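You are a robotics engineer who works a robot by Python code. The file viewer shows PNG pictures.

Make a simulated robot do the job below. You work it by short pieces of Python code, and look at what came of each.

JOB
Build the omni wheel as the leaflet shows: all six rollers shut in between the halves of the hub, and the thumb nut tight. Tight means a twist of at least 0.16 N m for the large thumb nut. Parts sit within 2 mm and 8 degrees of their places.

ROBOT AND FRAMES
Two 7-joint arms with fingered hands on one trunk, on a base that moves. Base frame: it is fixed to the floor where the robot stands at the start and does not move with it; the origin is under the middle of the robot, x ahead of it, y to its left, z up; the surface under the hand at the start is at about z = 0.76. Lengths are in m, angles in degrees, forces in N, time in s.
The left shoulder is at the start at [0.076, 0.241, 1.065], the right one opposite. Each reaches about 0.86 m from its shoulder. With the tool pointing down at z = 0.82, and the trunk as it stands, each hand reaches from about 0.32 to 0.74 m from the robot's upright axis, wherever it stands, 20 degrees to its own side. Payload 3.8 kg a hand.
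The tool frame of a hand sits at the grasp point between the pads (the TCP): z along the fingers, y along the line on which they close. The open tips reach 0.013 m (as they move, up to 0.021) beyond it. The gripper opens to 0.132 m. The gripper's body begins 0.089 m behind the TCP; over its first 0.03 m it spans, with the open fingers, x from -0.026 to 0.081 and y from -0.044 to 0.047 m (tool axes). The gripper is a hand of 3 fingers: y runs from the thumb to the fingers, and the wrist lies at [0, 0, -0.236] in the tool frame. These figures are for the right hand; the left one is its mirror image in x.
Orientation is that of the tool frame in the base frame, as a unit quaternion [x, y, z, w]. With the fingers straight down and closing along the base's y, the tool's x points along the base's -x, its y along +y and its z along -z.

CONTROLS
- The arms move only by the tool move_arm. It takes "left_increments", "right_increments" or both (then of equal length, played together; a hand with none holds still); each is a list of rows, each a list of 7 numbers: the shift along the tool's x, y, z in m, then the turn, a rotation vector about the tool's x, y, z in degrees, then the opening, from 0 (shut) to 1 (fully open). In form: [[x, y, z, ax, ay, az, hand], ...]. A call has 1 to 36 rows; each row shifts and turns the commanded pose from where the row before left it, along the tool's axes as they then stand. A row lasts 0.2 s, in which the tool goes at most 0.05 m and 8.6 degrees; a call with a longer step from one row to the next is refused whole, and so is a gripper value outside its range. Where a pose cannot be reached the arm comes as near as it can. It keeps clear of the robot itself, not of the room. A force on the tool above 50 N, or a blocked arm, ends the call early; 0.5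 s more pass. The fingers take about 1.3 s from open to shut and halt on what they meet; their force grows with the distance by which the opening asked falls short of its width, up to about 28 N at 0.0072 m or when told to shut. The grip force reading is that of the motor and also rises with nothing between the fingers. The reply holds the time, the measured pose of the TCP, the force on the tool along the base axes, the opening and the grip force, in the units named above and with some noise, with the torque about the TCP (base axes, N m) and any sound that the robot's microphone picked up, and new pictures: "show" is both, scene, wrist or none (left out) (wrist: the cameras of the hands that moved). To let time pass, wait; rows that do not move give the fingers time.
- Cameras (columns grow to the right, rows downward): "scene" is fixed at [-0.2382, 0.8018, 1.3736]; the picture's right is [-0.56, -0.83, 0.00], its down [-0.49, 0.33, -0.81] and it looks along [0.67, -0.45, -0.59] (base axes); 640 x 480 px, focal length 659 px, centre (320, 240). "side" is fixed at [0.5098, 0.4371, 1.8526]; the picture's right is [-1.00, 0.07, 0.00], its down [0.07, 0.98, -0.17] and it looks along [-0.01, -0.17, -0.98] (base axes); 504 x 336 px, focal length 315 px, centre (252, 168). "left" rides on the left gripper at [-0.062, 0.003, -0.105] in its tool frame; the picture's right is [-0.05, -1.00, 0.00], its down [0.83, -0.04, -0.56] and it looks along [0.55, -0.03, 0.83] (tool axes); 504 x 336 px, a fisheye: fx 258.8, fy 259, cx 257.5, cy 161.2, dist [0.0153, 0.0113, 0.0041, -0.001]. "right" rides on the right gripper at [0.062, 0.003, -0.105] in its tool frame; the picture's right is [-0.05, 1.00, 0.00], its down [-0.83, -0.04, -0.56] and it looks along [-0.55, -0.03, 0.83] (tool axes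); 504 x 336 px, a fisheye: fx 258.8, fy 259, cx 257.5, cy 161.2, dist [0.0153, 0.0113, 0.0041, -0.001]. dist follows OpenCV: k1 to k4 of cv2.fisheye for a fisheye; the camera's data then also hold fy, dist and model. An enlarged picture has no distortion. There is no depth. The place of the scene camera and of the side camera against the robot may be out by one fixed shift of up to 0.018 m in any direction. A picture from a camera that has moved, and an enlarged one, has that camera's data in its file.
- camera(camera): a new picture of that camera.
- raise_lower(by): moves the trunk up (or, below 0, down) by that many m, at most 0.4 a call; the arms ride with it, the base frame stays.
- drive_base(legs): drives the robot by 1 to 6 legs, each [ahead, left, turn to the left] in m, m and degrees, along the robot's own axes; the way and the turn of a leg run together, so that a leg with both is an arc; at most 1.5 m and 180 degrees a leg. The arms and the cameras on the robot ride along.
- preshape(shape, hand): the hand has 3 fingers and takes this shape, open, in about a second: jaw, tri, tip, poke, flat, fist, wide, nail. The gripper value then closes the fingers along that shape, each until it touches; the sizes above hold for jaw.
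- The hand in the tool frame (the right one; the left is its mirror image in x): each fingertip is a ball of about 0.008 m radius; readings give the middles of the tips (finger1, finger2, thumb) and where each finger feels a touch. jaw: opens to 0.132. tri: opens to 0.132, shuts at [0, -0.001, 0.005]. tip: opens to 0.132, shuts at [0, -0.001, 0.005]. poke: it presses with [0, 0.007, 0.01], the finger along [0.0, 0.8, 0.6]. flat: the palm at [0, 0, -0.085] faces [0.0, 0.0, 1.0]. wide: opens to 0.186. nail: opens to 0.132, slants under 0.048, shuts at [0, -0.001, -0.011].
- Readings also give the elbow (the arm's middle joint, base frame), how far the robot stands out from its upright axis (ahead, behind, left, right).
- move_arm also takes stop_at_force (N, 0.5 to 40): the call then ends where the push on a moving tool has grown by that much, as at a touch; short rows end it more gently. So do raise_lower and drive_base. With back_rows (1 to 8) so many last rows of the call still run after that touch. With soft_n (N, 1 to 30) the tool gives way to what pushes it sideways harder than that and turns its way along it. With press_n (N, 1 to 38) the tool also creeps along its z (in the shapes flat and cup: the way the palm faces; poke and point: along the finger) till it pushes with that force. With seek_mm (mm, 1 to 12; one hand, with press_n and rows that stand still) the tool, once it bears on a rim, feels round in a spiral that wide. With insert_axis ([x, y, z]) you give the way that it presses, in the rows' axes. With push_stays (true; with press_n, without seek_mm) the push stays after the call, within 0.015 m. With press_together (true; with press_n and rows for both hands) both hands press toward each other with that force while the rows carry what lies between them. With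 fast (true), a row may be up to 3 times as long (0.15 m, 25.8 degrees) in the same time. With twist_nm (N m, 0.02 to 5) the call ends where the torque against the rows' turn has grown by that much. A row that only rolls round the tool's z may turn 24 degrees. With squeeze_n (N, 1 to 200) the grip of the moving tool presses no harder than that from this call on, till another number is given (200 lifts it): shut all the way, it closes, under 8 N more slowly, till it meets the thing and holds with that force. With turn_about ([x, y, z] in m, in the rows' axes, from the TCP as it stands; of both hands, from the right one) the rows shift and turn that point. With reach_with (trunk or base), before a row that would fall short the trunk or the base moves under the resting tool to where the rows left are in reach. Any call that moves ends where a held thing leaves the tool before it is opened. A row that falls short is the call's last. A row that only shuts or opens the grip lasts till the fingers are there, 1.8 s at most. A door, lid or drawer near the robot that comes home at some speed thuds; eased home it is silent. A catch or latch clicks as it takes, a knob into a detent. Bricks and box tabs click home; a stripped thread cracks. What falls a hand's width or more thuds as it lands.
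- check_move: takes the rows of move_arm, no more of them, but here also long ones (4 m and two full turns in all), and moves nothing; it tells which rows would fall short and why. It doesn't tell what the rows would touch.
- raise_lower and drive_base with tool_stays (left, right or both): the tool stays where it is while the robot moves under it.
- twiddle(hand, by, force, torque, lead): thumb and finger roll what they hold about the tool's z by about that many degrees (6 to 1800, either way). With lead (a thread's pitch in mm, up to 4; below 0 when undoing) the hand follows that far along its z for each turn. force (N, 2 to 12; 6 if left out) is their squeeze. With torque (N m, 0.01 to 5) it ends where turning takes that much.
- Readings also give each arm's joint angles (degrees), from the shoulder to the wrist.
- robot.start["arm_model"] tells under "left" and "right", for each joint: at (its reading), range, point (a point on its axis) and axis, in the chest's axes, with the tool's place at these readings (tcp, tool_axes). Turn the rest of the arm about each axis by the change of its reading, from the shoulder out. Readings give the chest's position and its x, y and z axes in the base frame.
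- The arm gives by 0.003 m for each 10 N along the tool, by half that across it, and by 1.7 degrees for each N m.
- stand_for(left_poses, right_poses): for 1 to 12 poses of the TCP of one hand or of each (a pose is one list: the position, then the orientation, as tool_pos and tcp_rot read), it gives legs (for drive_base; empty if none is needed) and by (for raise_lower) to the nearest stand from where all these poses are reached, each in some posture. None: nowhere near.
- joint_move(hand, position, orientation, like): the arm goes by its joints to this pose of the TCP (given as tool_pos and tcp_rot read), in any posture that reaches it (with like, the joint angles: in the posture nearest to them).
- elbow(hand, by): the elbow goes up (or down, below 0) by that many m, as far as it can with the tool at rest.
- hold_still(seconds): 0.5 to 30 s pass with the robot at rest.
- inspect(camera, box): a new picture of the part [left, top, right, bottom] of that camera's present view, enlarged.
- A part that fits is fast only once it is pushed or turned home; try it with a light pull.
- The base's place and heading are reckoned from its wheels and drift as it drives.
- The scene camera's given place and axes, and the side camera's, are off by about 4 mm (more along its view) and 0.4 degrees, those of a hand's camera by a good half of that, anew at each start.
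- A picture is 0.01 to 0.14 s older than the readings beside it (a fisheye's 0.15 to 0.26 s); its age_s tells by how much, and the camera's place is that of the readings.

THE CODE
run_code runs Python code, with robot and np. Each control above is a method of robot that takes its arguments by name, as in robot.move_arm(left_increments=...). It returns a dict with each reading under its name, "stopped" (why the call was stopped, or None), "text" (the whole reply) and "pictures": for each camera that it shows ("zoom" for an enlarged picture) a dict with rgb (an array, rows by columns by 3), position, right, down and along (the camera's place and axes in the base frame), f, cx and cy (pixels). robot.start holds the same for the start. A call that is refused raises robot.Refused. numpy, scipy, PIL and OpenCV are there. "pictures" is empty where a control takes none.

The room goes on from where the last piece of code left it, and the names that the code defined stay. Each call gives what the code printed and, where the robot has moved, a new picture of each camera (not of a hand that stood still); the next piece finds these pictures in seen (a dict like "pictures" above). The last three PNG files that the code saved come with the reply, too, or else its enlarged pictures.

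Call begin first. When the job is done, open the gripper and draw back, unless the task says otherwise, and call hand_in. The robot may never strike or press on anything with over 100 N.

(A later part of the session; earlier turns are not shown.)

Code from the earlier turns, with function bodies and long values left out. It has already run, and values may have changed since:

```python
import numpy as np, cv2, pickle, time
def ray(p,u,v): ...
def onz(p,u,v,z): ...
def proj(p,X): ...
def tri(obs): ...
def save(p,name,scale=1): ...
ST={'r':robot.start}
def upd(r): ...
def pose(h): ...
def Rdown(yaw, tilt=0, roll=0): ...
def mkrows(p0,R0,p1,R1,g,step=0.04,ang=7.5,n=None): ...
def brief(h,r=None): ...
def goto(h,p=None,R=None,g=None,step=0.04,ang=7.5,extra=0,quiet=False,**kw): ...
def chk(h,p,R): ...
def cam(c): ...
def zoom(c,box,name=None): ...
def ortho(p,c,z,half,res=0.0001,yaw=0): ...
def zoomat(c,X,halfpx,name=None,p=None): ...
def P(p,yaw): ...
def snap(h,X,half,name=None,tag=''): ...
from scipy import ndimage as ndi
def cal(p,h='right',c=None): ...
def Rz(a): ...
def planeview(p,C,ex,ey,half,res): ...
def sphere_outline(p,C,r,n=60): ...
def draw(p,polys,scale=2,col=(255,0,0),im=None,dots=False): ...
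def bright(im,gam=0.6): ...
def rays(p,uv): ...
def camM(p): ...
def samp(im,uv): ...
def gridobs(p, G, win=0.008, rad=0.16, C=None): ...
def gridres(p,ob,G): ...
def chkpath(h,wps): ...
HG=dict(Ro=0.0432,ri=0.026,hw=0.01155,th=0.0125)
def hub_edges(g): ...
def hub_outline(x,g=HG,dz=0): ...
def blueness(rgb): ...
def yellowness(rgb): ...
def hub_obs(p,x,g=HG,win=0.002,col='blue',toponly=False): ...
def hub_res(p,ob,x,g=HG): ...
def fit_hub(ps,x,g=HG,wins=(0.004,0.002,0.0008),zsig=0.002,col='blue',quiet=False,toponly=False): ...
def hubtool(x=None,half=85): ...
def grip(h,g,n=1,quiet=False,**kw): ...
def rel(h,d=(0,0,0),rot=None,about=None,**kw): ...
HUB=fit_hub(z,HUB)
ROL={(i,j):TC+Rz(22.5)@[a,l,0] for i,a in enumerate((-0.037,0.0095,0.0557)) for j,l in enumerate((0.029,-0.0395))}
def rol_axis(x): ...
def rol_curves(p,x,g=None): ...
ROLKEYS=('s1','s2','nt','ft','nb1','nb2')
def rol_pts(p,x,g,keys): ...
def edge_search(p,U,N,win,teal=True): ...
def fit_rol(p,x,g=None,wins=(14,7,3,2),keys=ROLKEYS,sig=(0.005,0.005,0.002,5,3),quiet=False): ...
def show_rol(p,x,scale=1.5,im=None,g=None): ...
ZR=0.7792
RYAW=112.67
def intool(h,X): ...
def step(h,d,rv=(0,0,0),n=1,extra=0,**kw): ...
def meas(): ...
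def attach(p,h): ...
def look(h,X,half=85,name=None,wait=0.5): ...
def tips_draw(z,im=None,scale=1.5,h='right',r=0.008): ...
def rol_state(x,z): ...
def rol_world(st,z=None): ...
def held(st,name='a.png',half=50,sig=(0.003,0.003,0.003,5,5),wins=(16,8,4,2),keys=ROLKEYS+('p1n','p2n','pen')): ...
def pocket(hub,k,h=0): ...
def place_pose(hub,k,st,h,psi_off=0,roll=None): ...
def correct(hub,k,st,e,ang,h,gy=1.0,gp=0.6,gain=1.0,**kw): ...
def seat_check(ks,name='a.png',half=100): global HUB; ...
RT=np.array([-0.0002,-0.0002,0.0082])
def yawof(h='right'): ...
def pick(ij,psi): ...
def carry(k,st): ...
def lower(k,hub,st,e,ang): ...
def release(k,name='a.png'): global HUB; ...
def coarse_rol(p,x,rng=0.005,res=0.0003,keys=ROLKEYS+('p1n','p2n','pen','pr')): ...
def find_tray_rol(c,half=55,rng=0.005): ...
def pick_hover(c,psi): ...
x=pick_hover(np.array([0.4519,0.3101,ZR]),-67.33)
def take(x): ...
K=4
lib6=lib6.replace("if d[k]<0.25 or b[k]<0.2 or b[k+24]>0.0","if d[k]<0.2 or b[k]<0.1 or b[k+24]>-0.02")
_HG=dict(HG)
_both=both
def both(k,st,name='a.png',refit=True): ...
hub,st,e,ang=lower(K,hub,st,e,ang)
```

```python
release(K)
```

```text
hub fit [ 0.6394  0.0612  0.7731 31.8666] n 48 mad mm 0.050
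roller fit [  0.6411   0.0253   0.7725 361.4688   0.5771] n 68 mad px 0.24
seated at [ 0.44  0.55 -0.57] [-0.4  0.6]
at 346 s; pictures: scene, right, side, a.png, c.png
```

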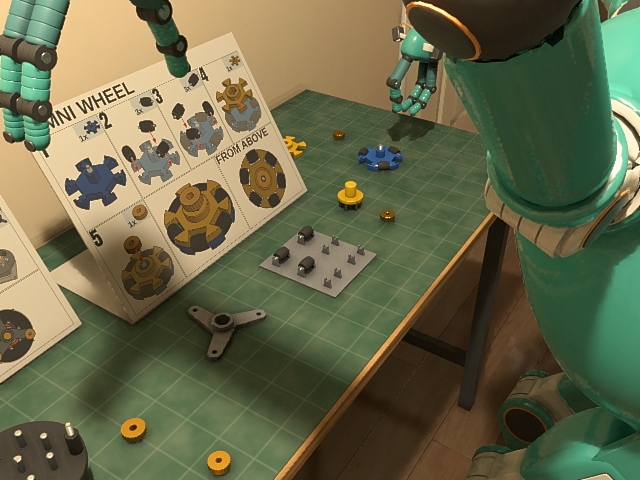

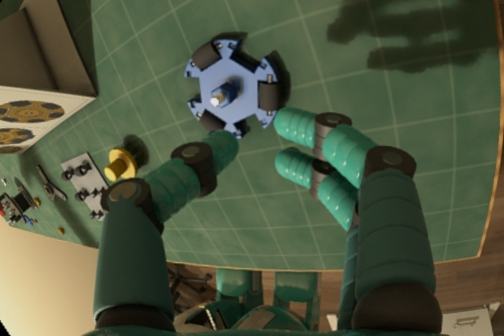

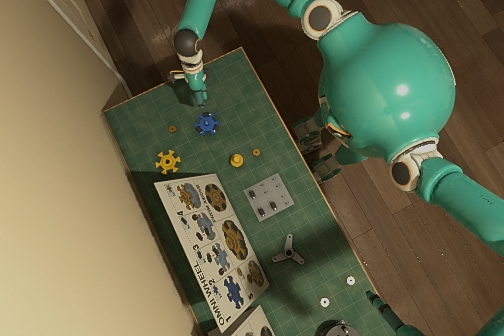

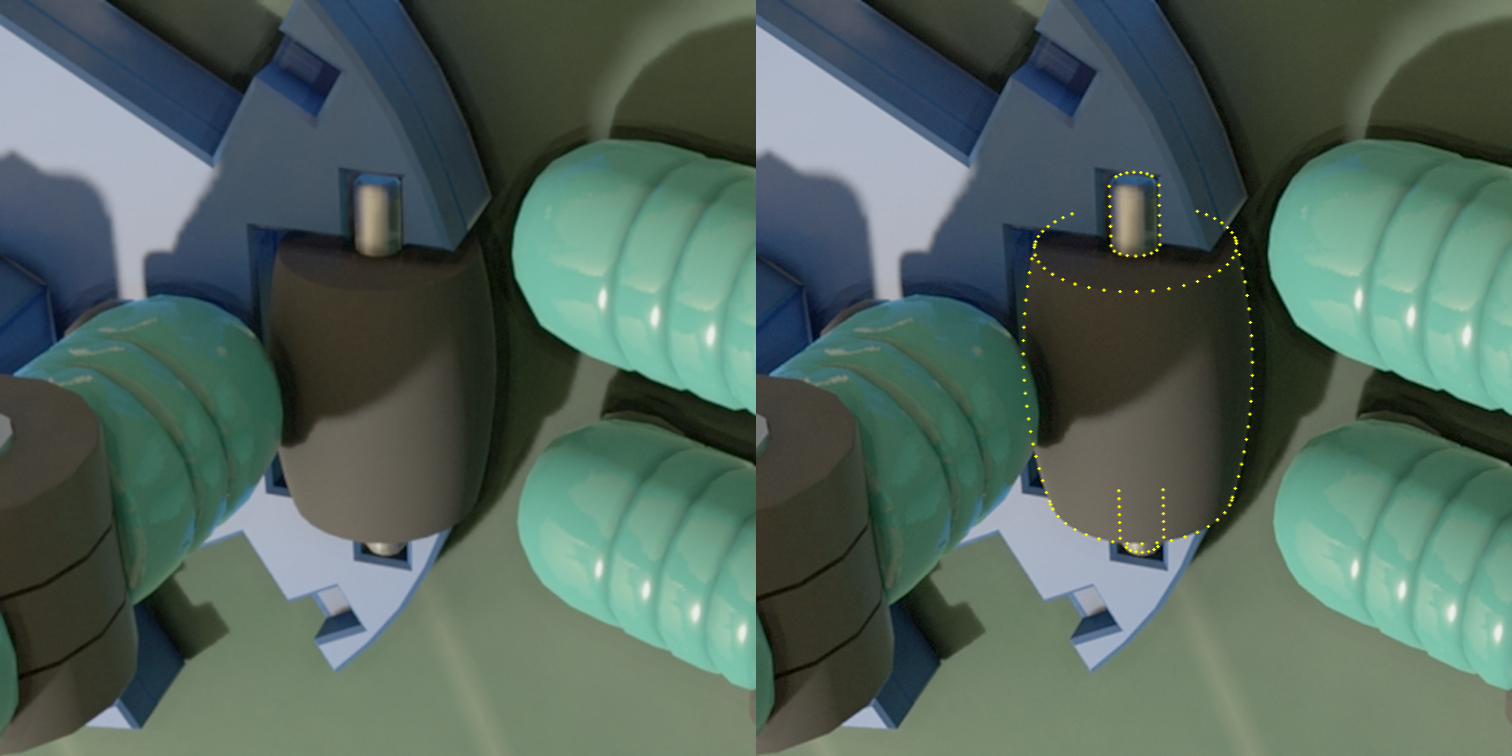

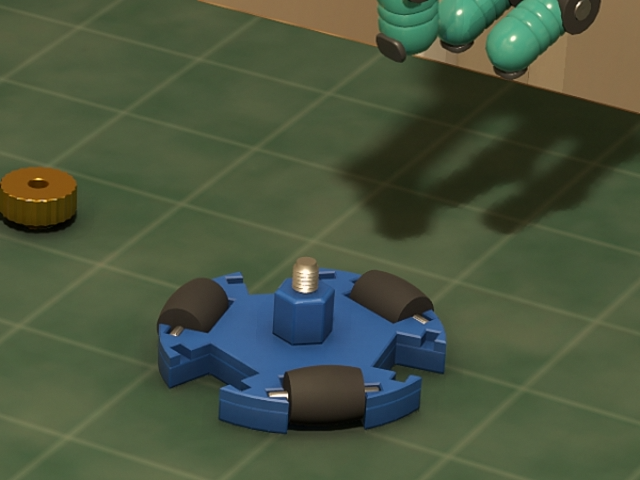

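```python
for i in (1,2): ROL[(i,0)]=ROL[(i,0)]+[0.0003,-0.0012,0]
def pick(ij,psi):
    c=ROL[ij].copy(); c[2]=ZR
    p,R=pose('right'); y0=yawof()
    if p[2]<0.85: rel('right',[0,0,0.86-p[2]],quiet=True,g=0.18)
    goto('right',(p+c)/2*[1,1,0]+[0,0,0.88],Rdown((y0+psi)/2),g=0.18,quiet=True)
    goto('right',c+[0,0,0.06],Rdown(psi),quiet=True)
    goto('right',c+[0,0,0.028],Rdown(psi),quiet=True,step=0.015)
    x=pick_hover(c,psi); e=intool('right',x[:3])-RT
    assert np.abs(e).max()<0.0012,e
    return take(x)
print(yawof())
st=pick((1,0),-67.33)
K=5
hub,st,e,ang=carry(K,st); print(ST['r']['right_joint angles'])
```

```text
-176.1535940643821
  score 1.99 next 1.22 [  0.4245   0.3743   0.7791 112.5341   0.0011]
  score 2.23 next 1.20 [  0.4265   0.3748   0.7796 112.6405   0.0148]
err mm [ 0.22 -0.17  0.12]
right pos [0.4277 0.374  0.8089] yaw -67.4 z [-0.0039  0.005  -1.    ] F [0.5, 0.3, 0.1] M [-0.02, -0.01, -0.01] w 0.0102 gf 4.8 stop None
[[0.01, 0.0075, 0.0071], [-0.0098, 0.0073, 0.0086], [-0.0001, -0.0084, 0.0072]]
roller fit [  0.4279   0.3742   0.8001 112.6124   1.3195] n 61 mad px 0.25
held [0.06 0.34 8.86] [ 0.9999 -0.0005 -0.0169]
hub fit [ 0.6417  0.0622  0.7717 32.0615] n 45 mad mm 0.050
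roller-seat mm (radial,axial,up) [-3.37 -3.09 29.58] yaw,pitch [-0.63 -1.37] held [0.06 0.33 9.64]
[88.5, 69.2, -59.8, 87.8, 103.4, -89.4, 88.5]
at 365 s; pictures: scene, right, side, b.png, a.png
```

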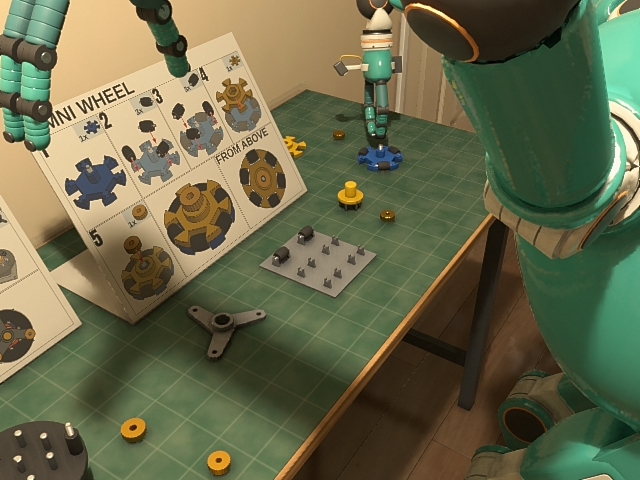

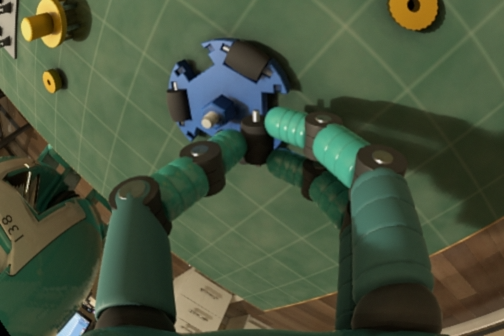

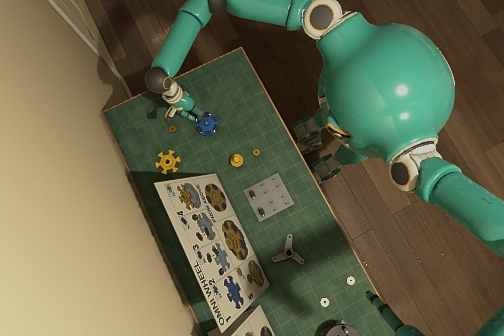

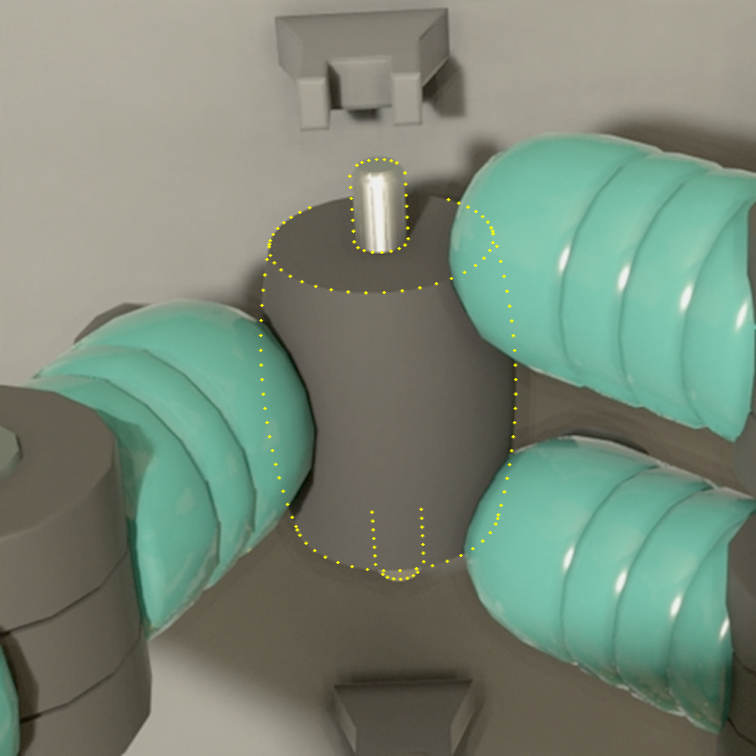

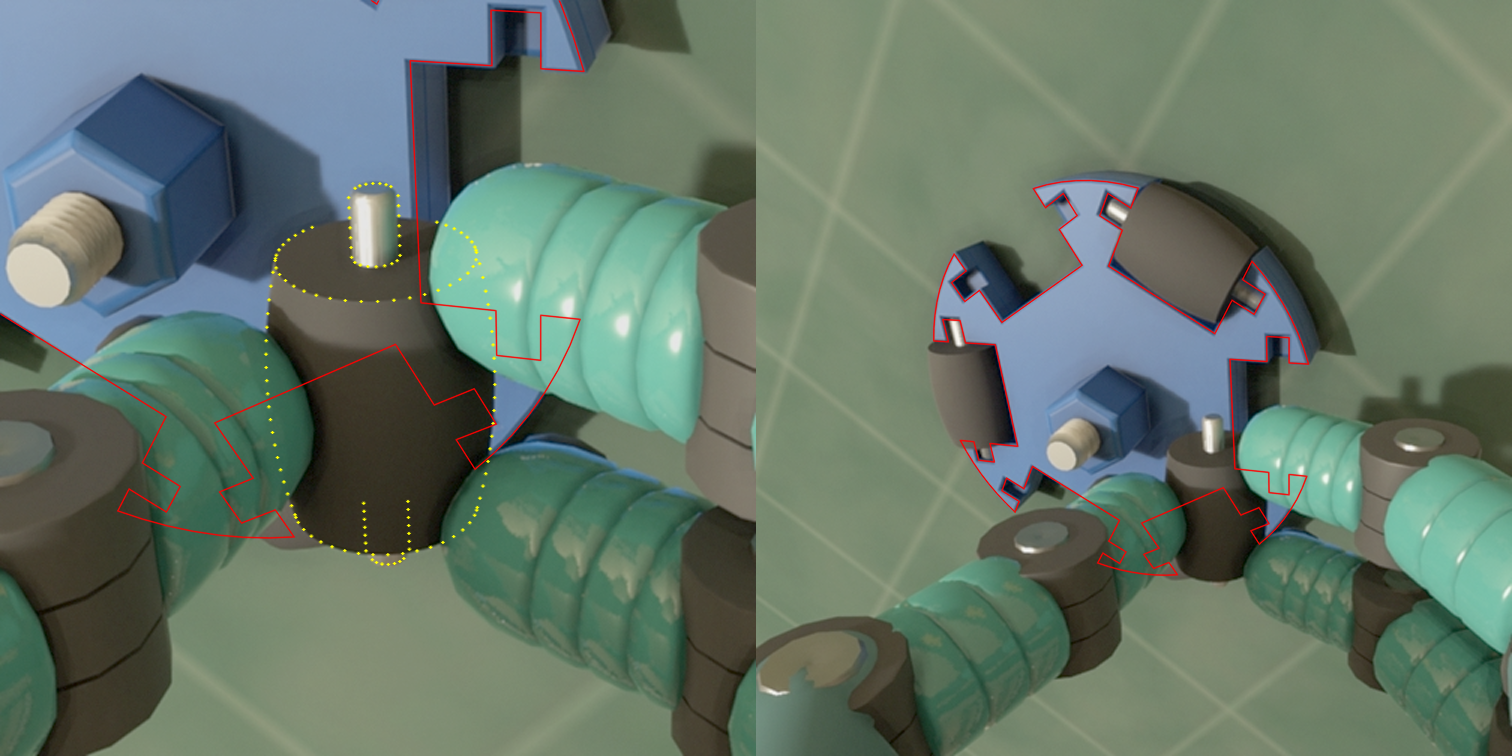

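```python
HUB[:2]=(HUB[:2]+hub[:2])/2
hub,st,e,ang=lower(K,hub,st,e,ang)
```

```text
hub fit [ 0.6416  0.061   0.7727 31.9772] n 43 mad mm 0.062
roller-seat mm (radial,axial,up) [ 0.19  0.35 13.89] yaw,pitch [ 0.21 -1.21] held [-0.24  0.3  10.06]
hub fit [ 0.6399  0.063   0.7737 31.5596] n 40 mad mm 0.088
roller-seat mm (radial,axial,up) [0.09 0.26 7.6 ] yaw,pitch [ 0.28 -0.77] held [-0.16  0.4   9.72]
hub fit [ 0.6417  0.062   0.7734 31.5895] n 44 mad mm 0.100
roller-seat mm (radial,axial,up) [-0.02  0.35  4.48] yaw,pitch [ 0.51 -0.55] held [-0.    0.45  9.48]
hub fit [ 0.6413  0.0609  0.7733 31.3327] n 47 mad mm 0.087
roller-seat mm (radial,axial,up) [0.88 0.43 0.82] yaw,pitch [ 0.09 -0.58] held [0.31 0.47 9.08]
force [0.07, 0.07, 0.62]
at 371 s; pictures: scene, right, side, a.png, b.png
```

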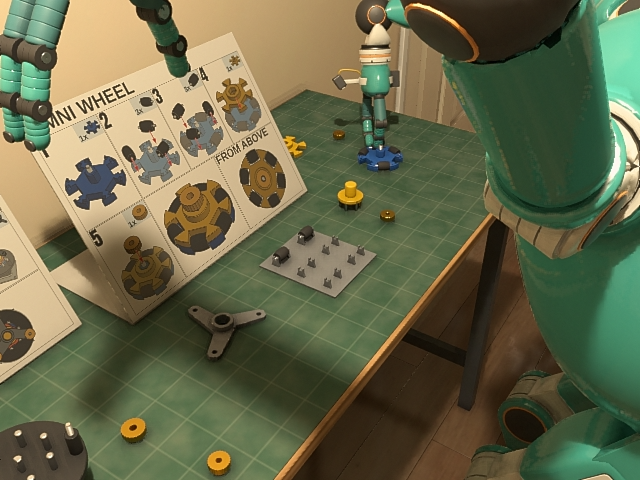

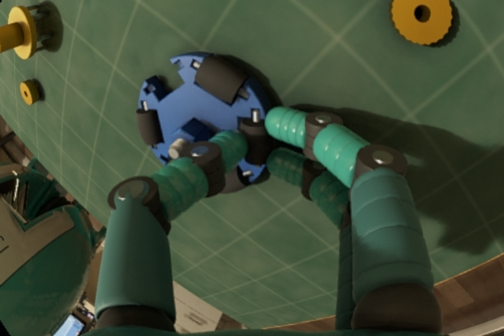

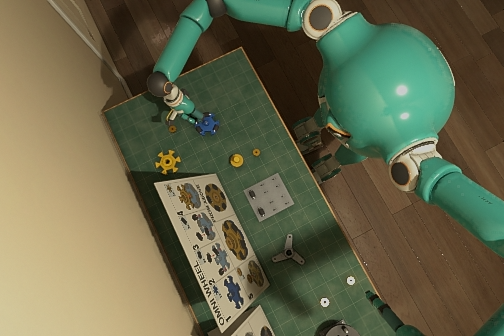

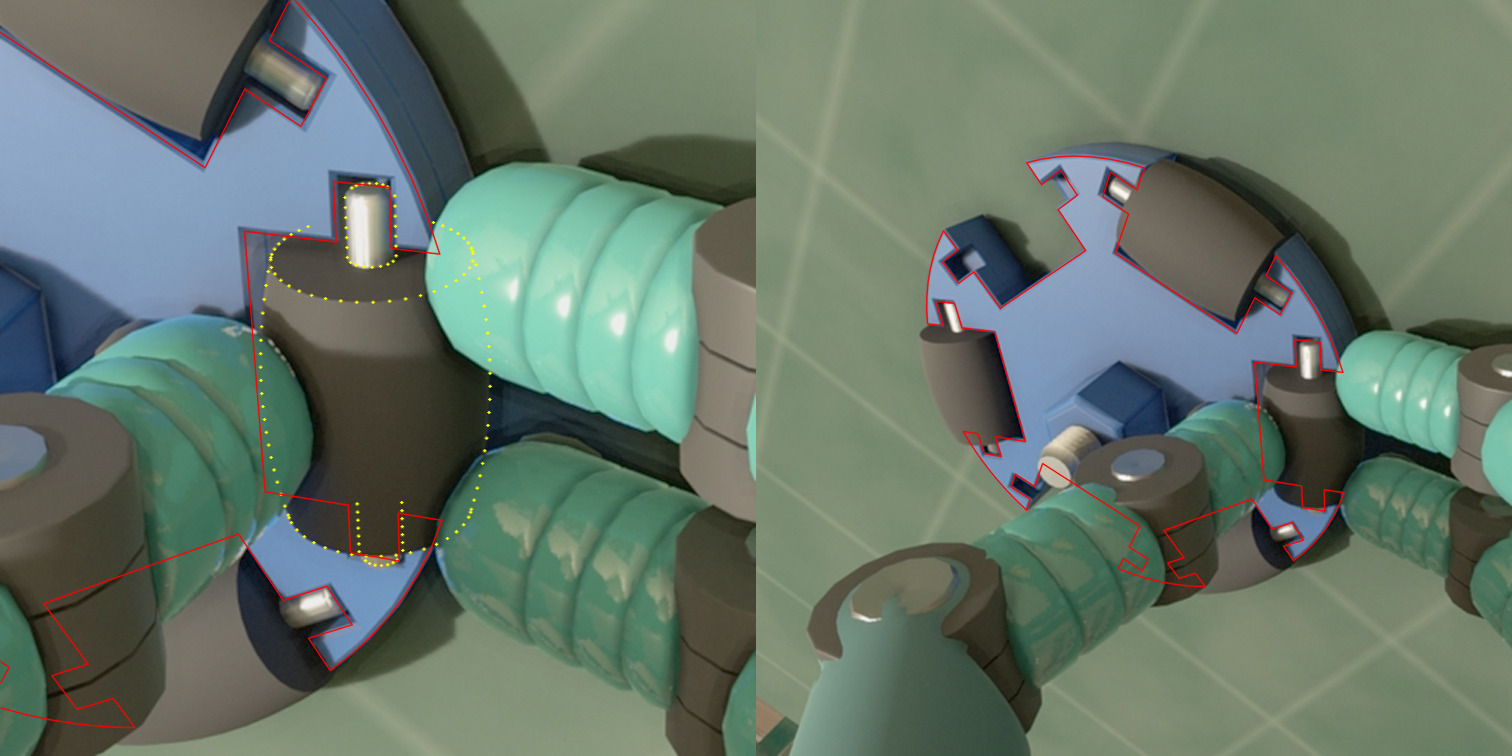

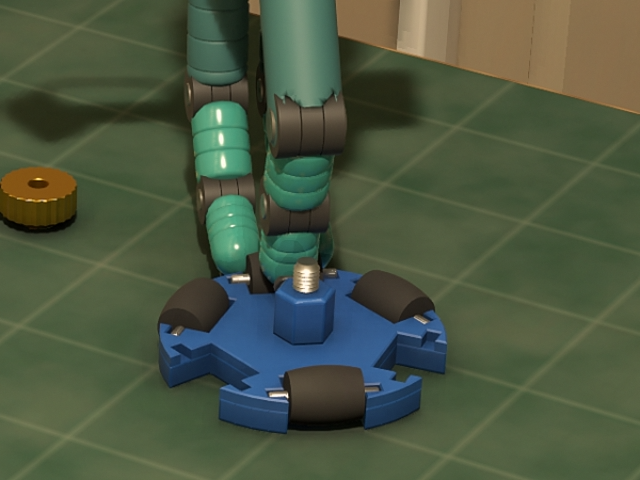

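```python
r=correct(hub,K,st,e,ang,-0.0005,gp=0,gy=0,gain=0.8,stop_at_force=2); hub,st,e,ang=both(K,st,'b.png'); print(ST['r'].get('right_mean force'))
if abs(e[0])<0.0007 and e[2]<0.0006: release(K)
```

```text
hub fit [ 0.6406  0.0617  0.7729 31.261 ] n 48 mad mm 0.065
roller-seat mm (radial,axial,up) [ 0.06  0.55 -0.62] yaw,pitch [-0.34 -0.21] held [0.27 0.57 9.16]
[0.15, -0.67, 0.03]
hub fit [ 0.6404  0.0616  0.7729 31.2942] n 44 mad mm 0.084
roller fit [  0.672    0.045    0.7718 421.7857   0.2604] n 68 mad px 0.23
seated at [ 0.2   0.58 -1.13] [0.5 0.3]
at 376 s; pictures: scene, right, side, b.png, a.png, c.png
```

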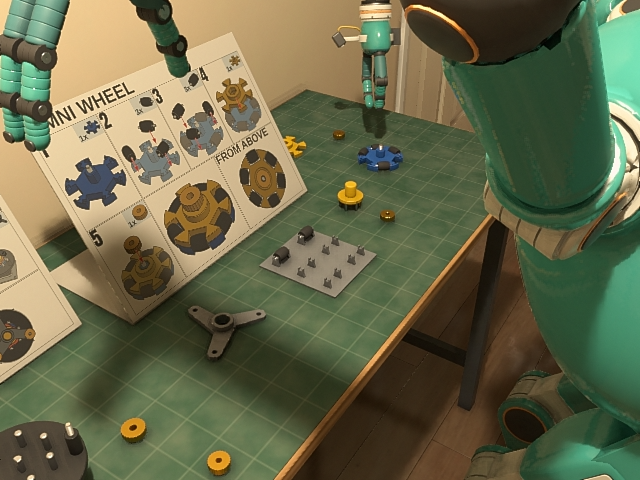

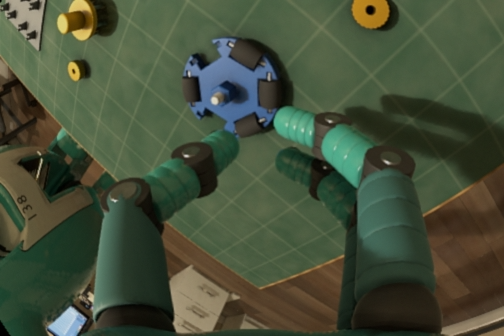

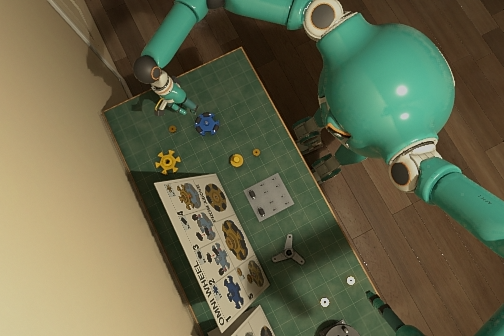

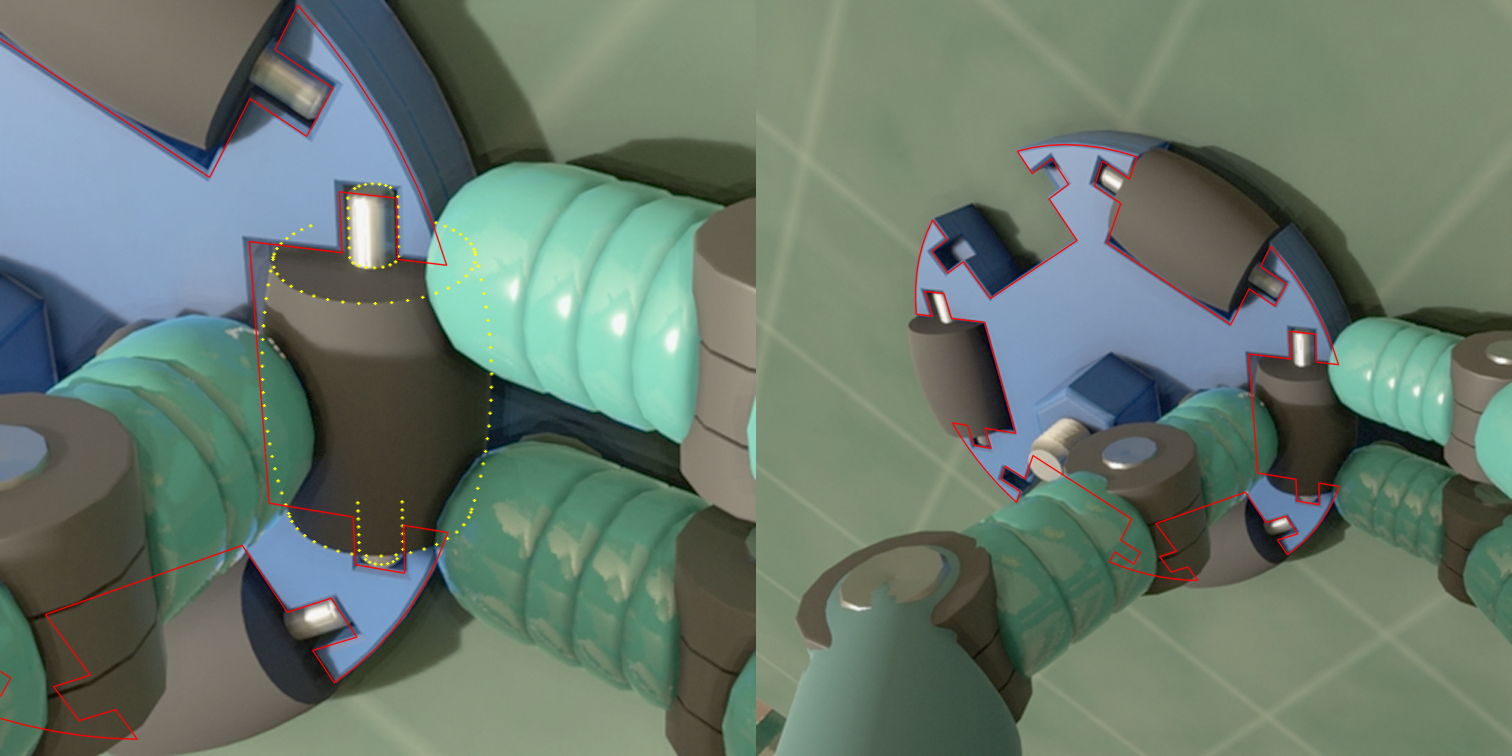

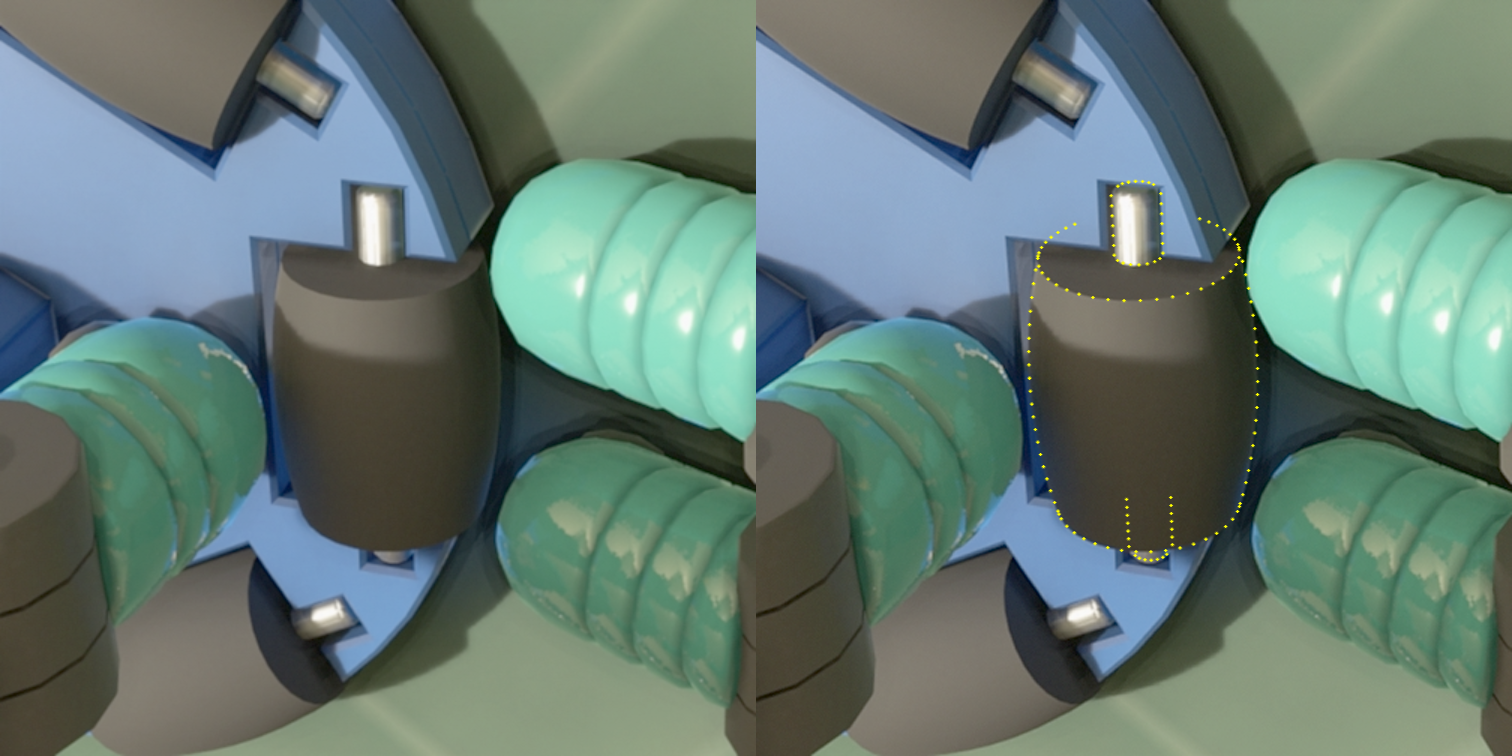

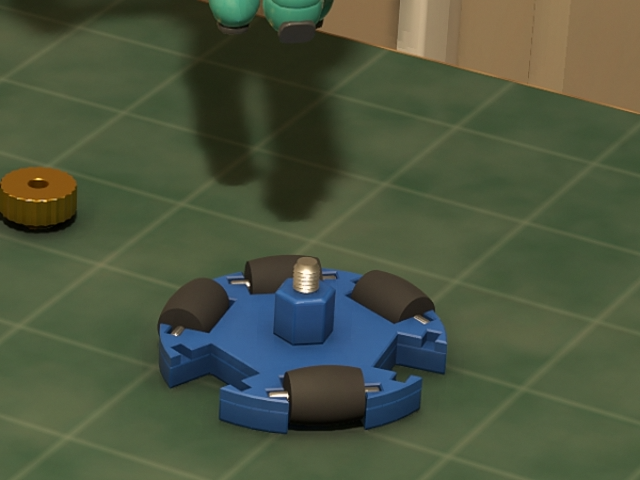

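```python
ROL[(2,0)]=np.array([0.4690,0.3915,ZR]); ROL[(2,1)]=np.array([0.4950,0.3290,ZR])
st=pick((2,1),-67.33)
K=1
hub,st,e,ang=carry(K,st); print(ST['r']['right_joint angles'])
```

```text
score 1.98 next 1.28 [  0.4953   0.3292   0.7794 112.7136   0.0055]
  score 2.11 next 1.15 [  0.4965   0.3295   0.779  112.5673   0.0519]
err mm [ 0.17  0.75 -0.3 ]
  score 2.03 next 1.24 [  0.4954   0.3293   0.7784 112.5828   0.0383]
err mm [-0.4  -0.08  0.74]
right pos [0.4951 0.3312 0.8091] yaw -67.6 z [-0.0039  0.005  -1.    ] F [-1.0, -1.0, -1.5] M [0.01, 0.0, 0.01] w 0.0089 gf 4.6 stop None
[[0.0088, 0.0061, 0.0079], [-0.0111, 0.0056, 0.0093], [-0.0013, -0.0092, 0.0072]]
roller fit [  0.4947   0.33     0.7993 111.3781  -0.6233] n 55 mad px 0.24
held [-0.82 -0.82  9.57] [0.9997 0.0184 0.0169]
hub fit [ 0.639   0.0628  0.7729 31.5896] n 67 mad mm 0.073
roller-seat mm (radial,axial,up) [-2.37 -1.6  29.42] yaw,pitch [-1.37 -1.08] held [-0.96 -0.32  9.44]
[107.0, 53.2, -79.8, 93.4, 89.3, -99.4, -5.8]
at 394 s; pictures: scene, right, side, b.png, a.png
```

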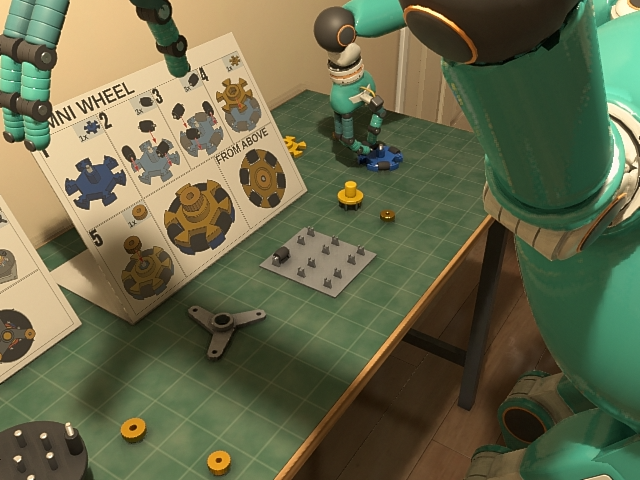

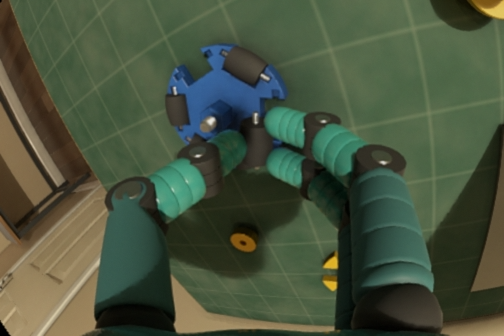

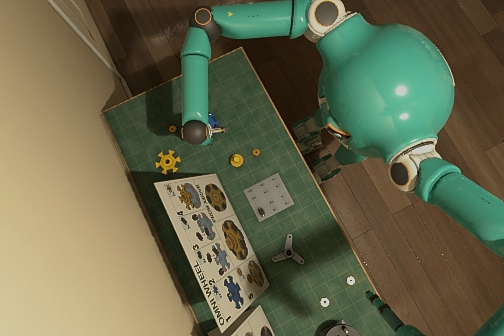

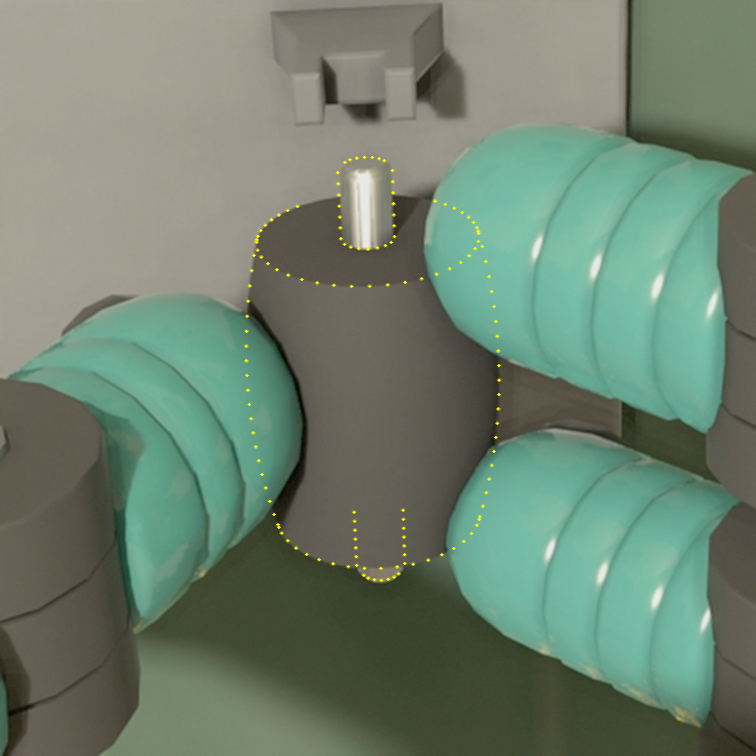

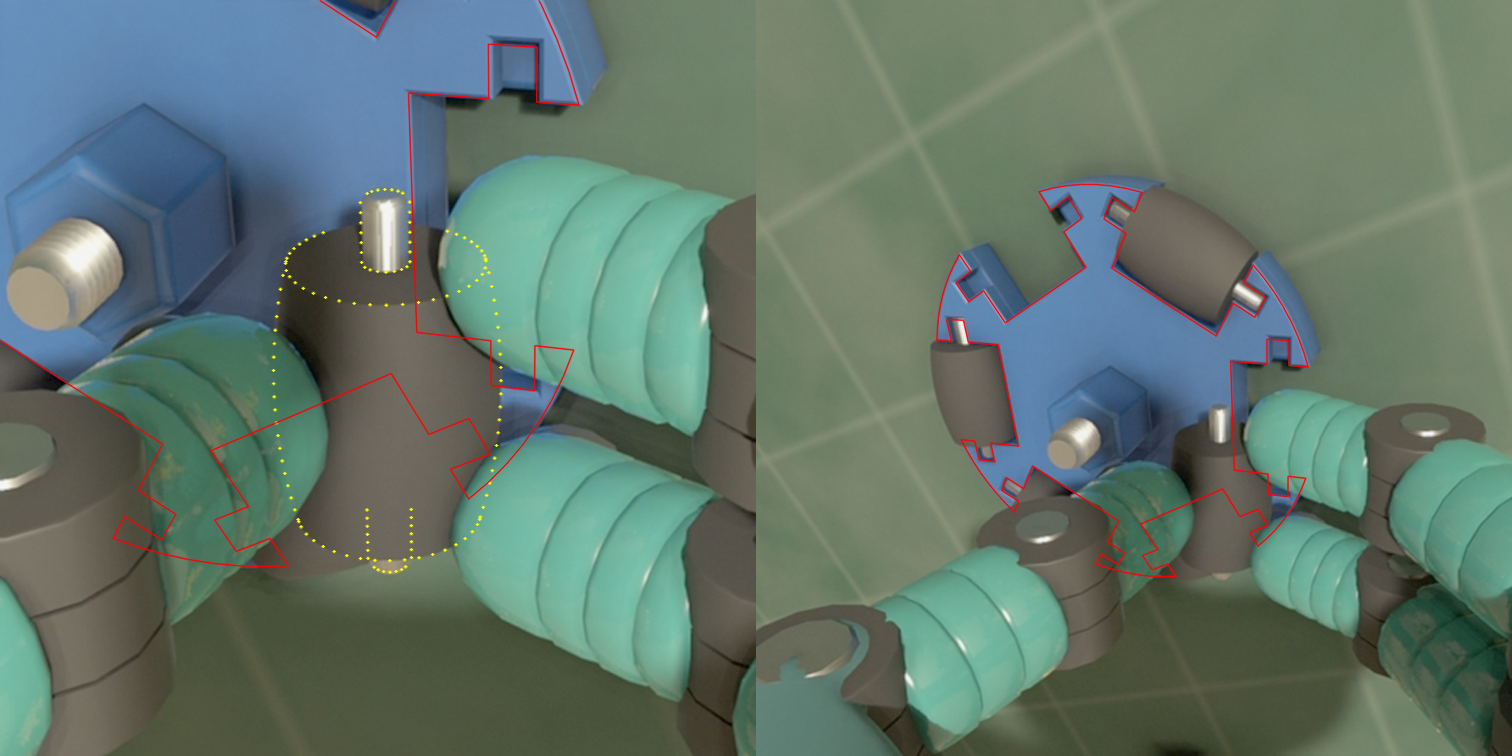

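```python
HUB[:2]=(HUB[:2]+hub[:2])/2
hub,st,e,ang=lower(K,hub,st,e,ang)
```

```text
hub fit [ 0.6395  0.0632  0.7729 31.6722] n 67 mad mm 0.101
roller-seat mm (radial,axial,up) [-1.06 -1.04 13.96] yaw,pitch [ 0.1  -0.42] held [-1.01 -0.38  9.59]
hub fit [ 0.6393  0.0638  0.7723 31.6292] n 65 mad mm 0.081
roller-seat mm (radial,axial,up) [ 0.04 -0.54  9.03] yaw,pitch [ 0.18 -0.28] held [-1.02 -0.38  9.63]
hub fit [ 0.6389  0.0618  0.7733 31.4935] n 62 mad mm 0.073
roller-seat mm (radial,axial,up) [0.5  0.43 7.85] yaw,pitch [ 0.45 -0.24] held [-0.99 -0.51  9.67]
hub fit [ 0.6399  0.0622  0.7737 31.4417] n 63 mad mm 0.076
roller-seat mm (radial,axial,up) [0.11 0.33 4.42] yaw,pitch [ 1.04 -0.13] held [-0.84 -0.76  9.74]
STOPPED stopped in row 2 (right hand): the force on the tool changed by as much as was asked; the commanded pose now lies on the row's line, as far along as the tool got
hub fit [ 0.6392  0.0632  0.7745 31.292 ] n 67 mad mm 0.098
roller-seat mm (radial,axial,up) [0.08 0.26 1.13] yaw,pitch [-0.01 -0.66] held [-0.74 -0.72  9.59]
force [-0.31, -0.07, -0.09]
at 401 s; pictures: scene, right, side, a.png, b.png
```

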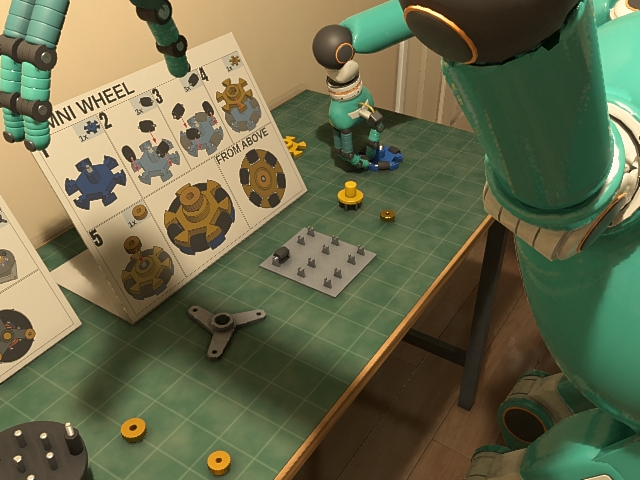

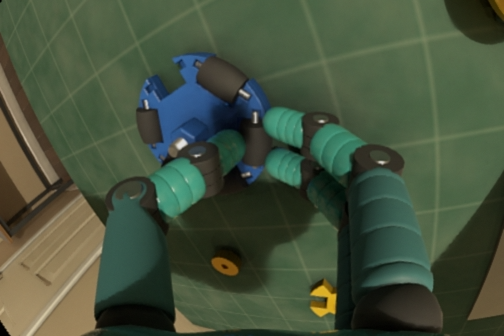

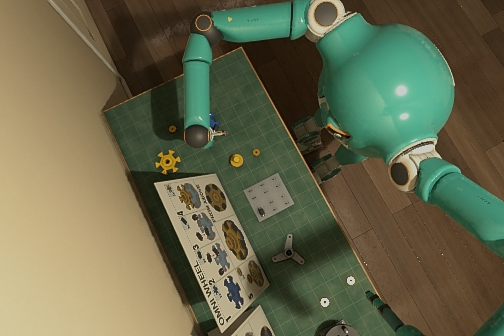

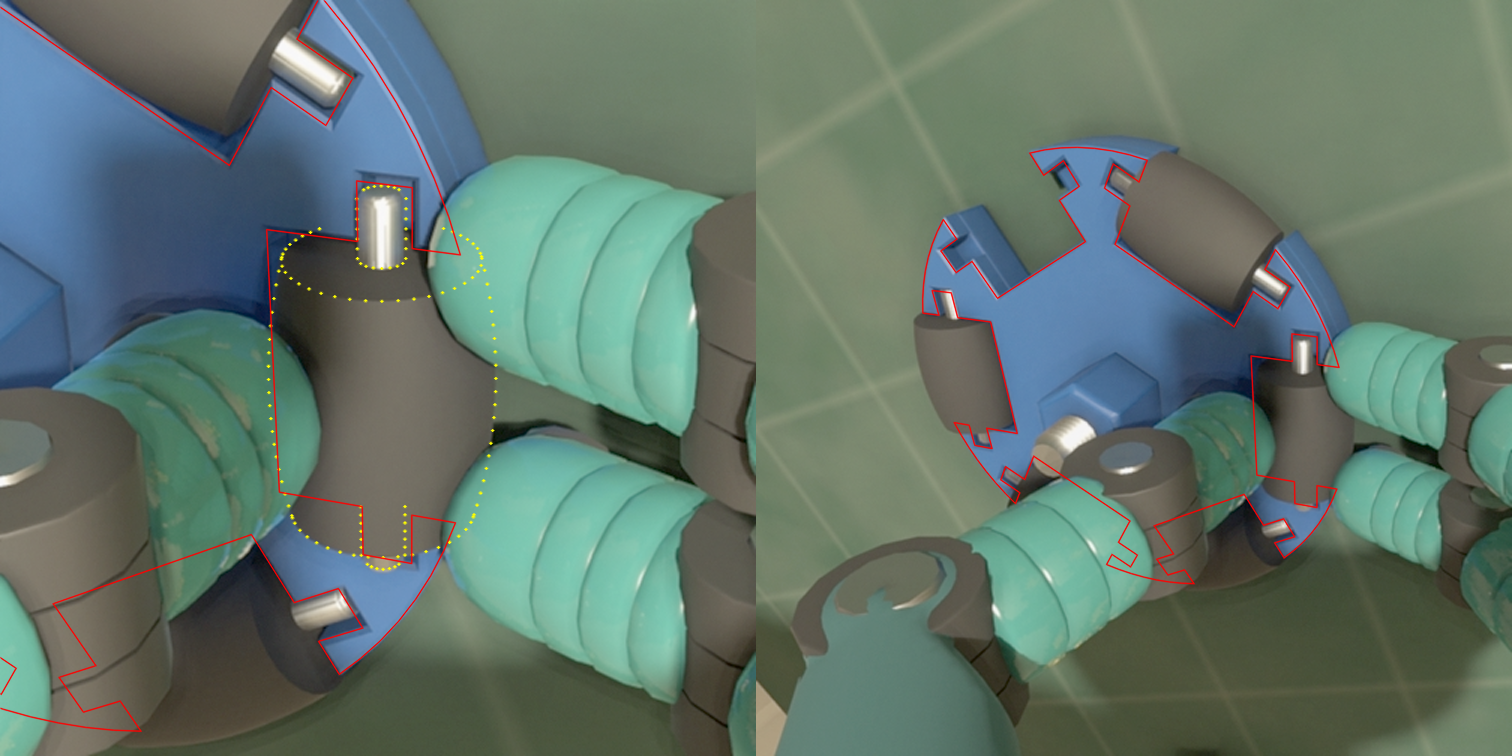

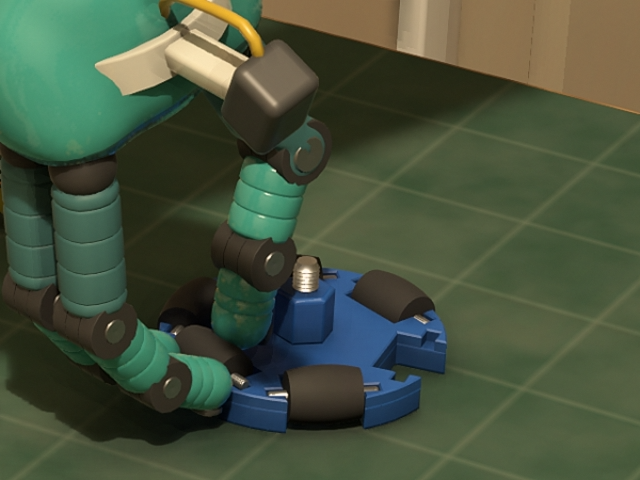

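```python
r=correct(hub,K,st,e,ang,-0.0002,gp=0,gy=0,gain=0.0,stop_at_force=2.5); hub,st,e,ang=both(K,st,'b.png'); print(ST['r'].get('right_mean force'))
if abs(e[0])<0.0007 and -0.0003<e[1]<0.001 and e[2]<0.0012: release(K)
```

```text
hub fit [ 0.639   0.0632  0.7725 31.1245] n 62 mad mm 0.077
roller-seat mm (radial,axial,up) [0.12 0.38 0.32] yaw,pitch [-0.26 -0.2 ] held [-0.68 -0.72  9.53]
[-0.01, 0.01, 0.24]
hub fit [ 0.639   0.0632  0.7725 31.1987] n 66 mad mm 0.076
roller fit [  0.6381   0.0988   0.7711 180.8641  -0.044 ] n 74 mad px 0.22
seated at [ 0.13  0.19 -1.43] [-0.3 -0. ]
at 407 s; pictures: scene, right, side, b.png, a.png, c.png
```

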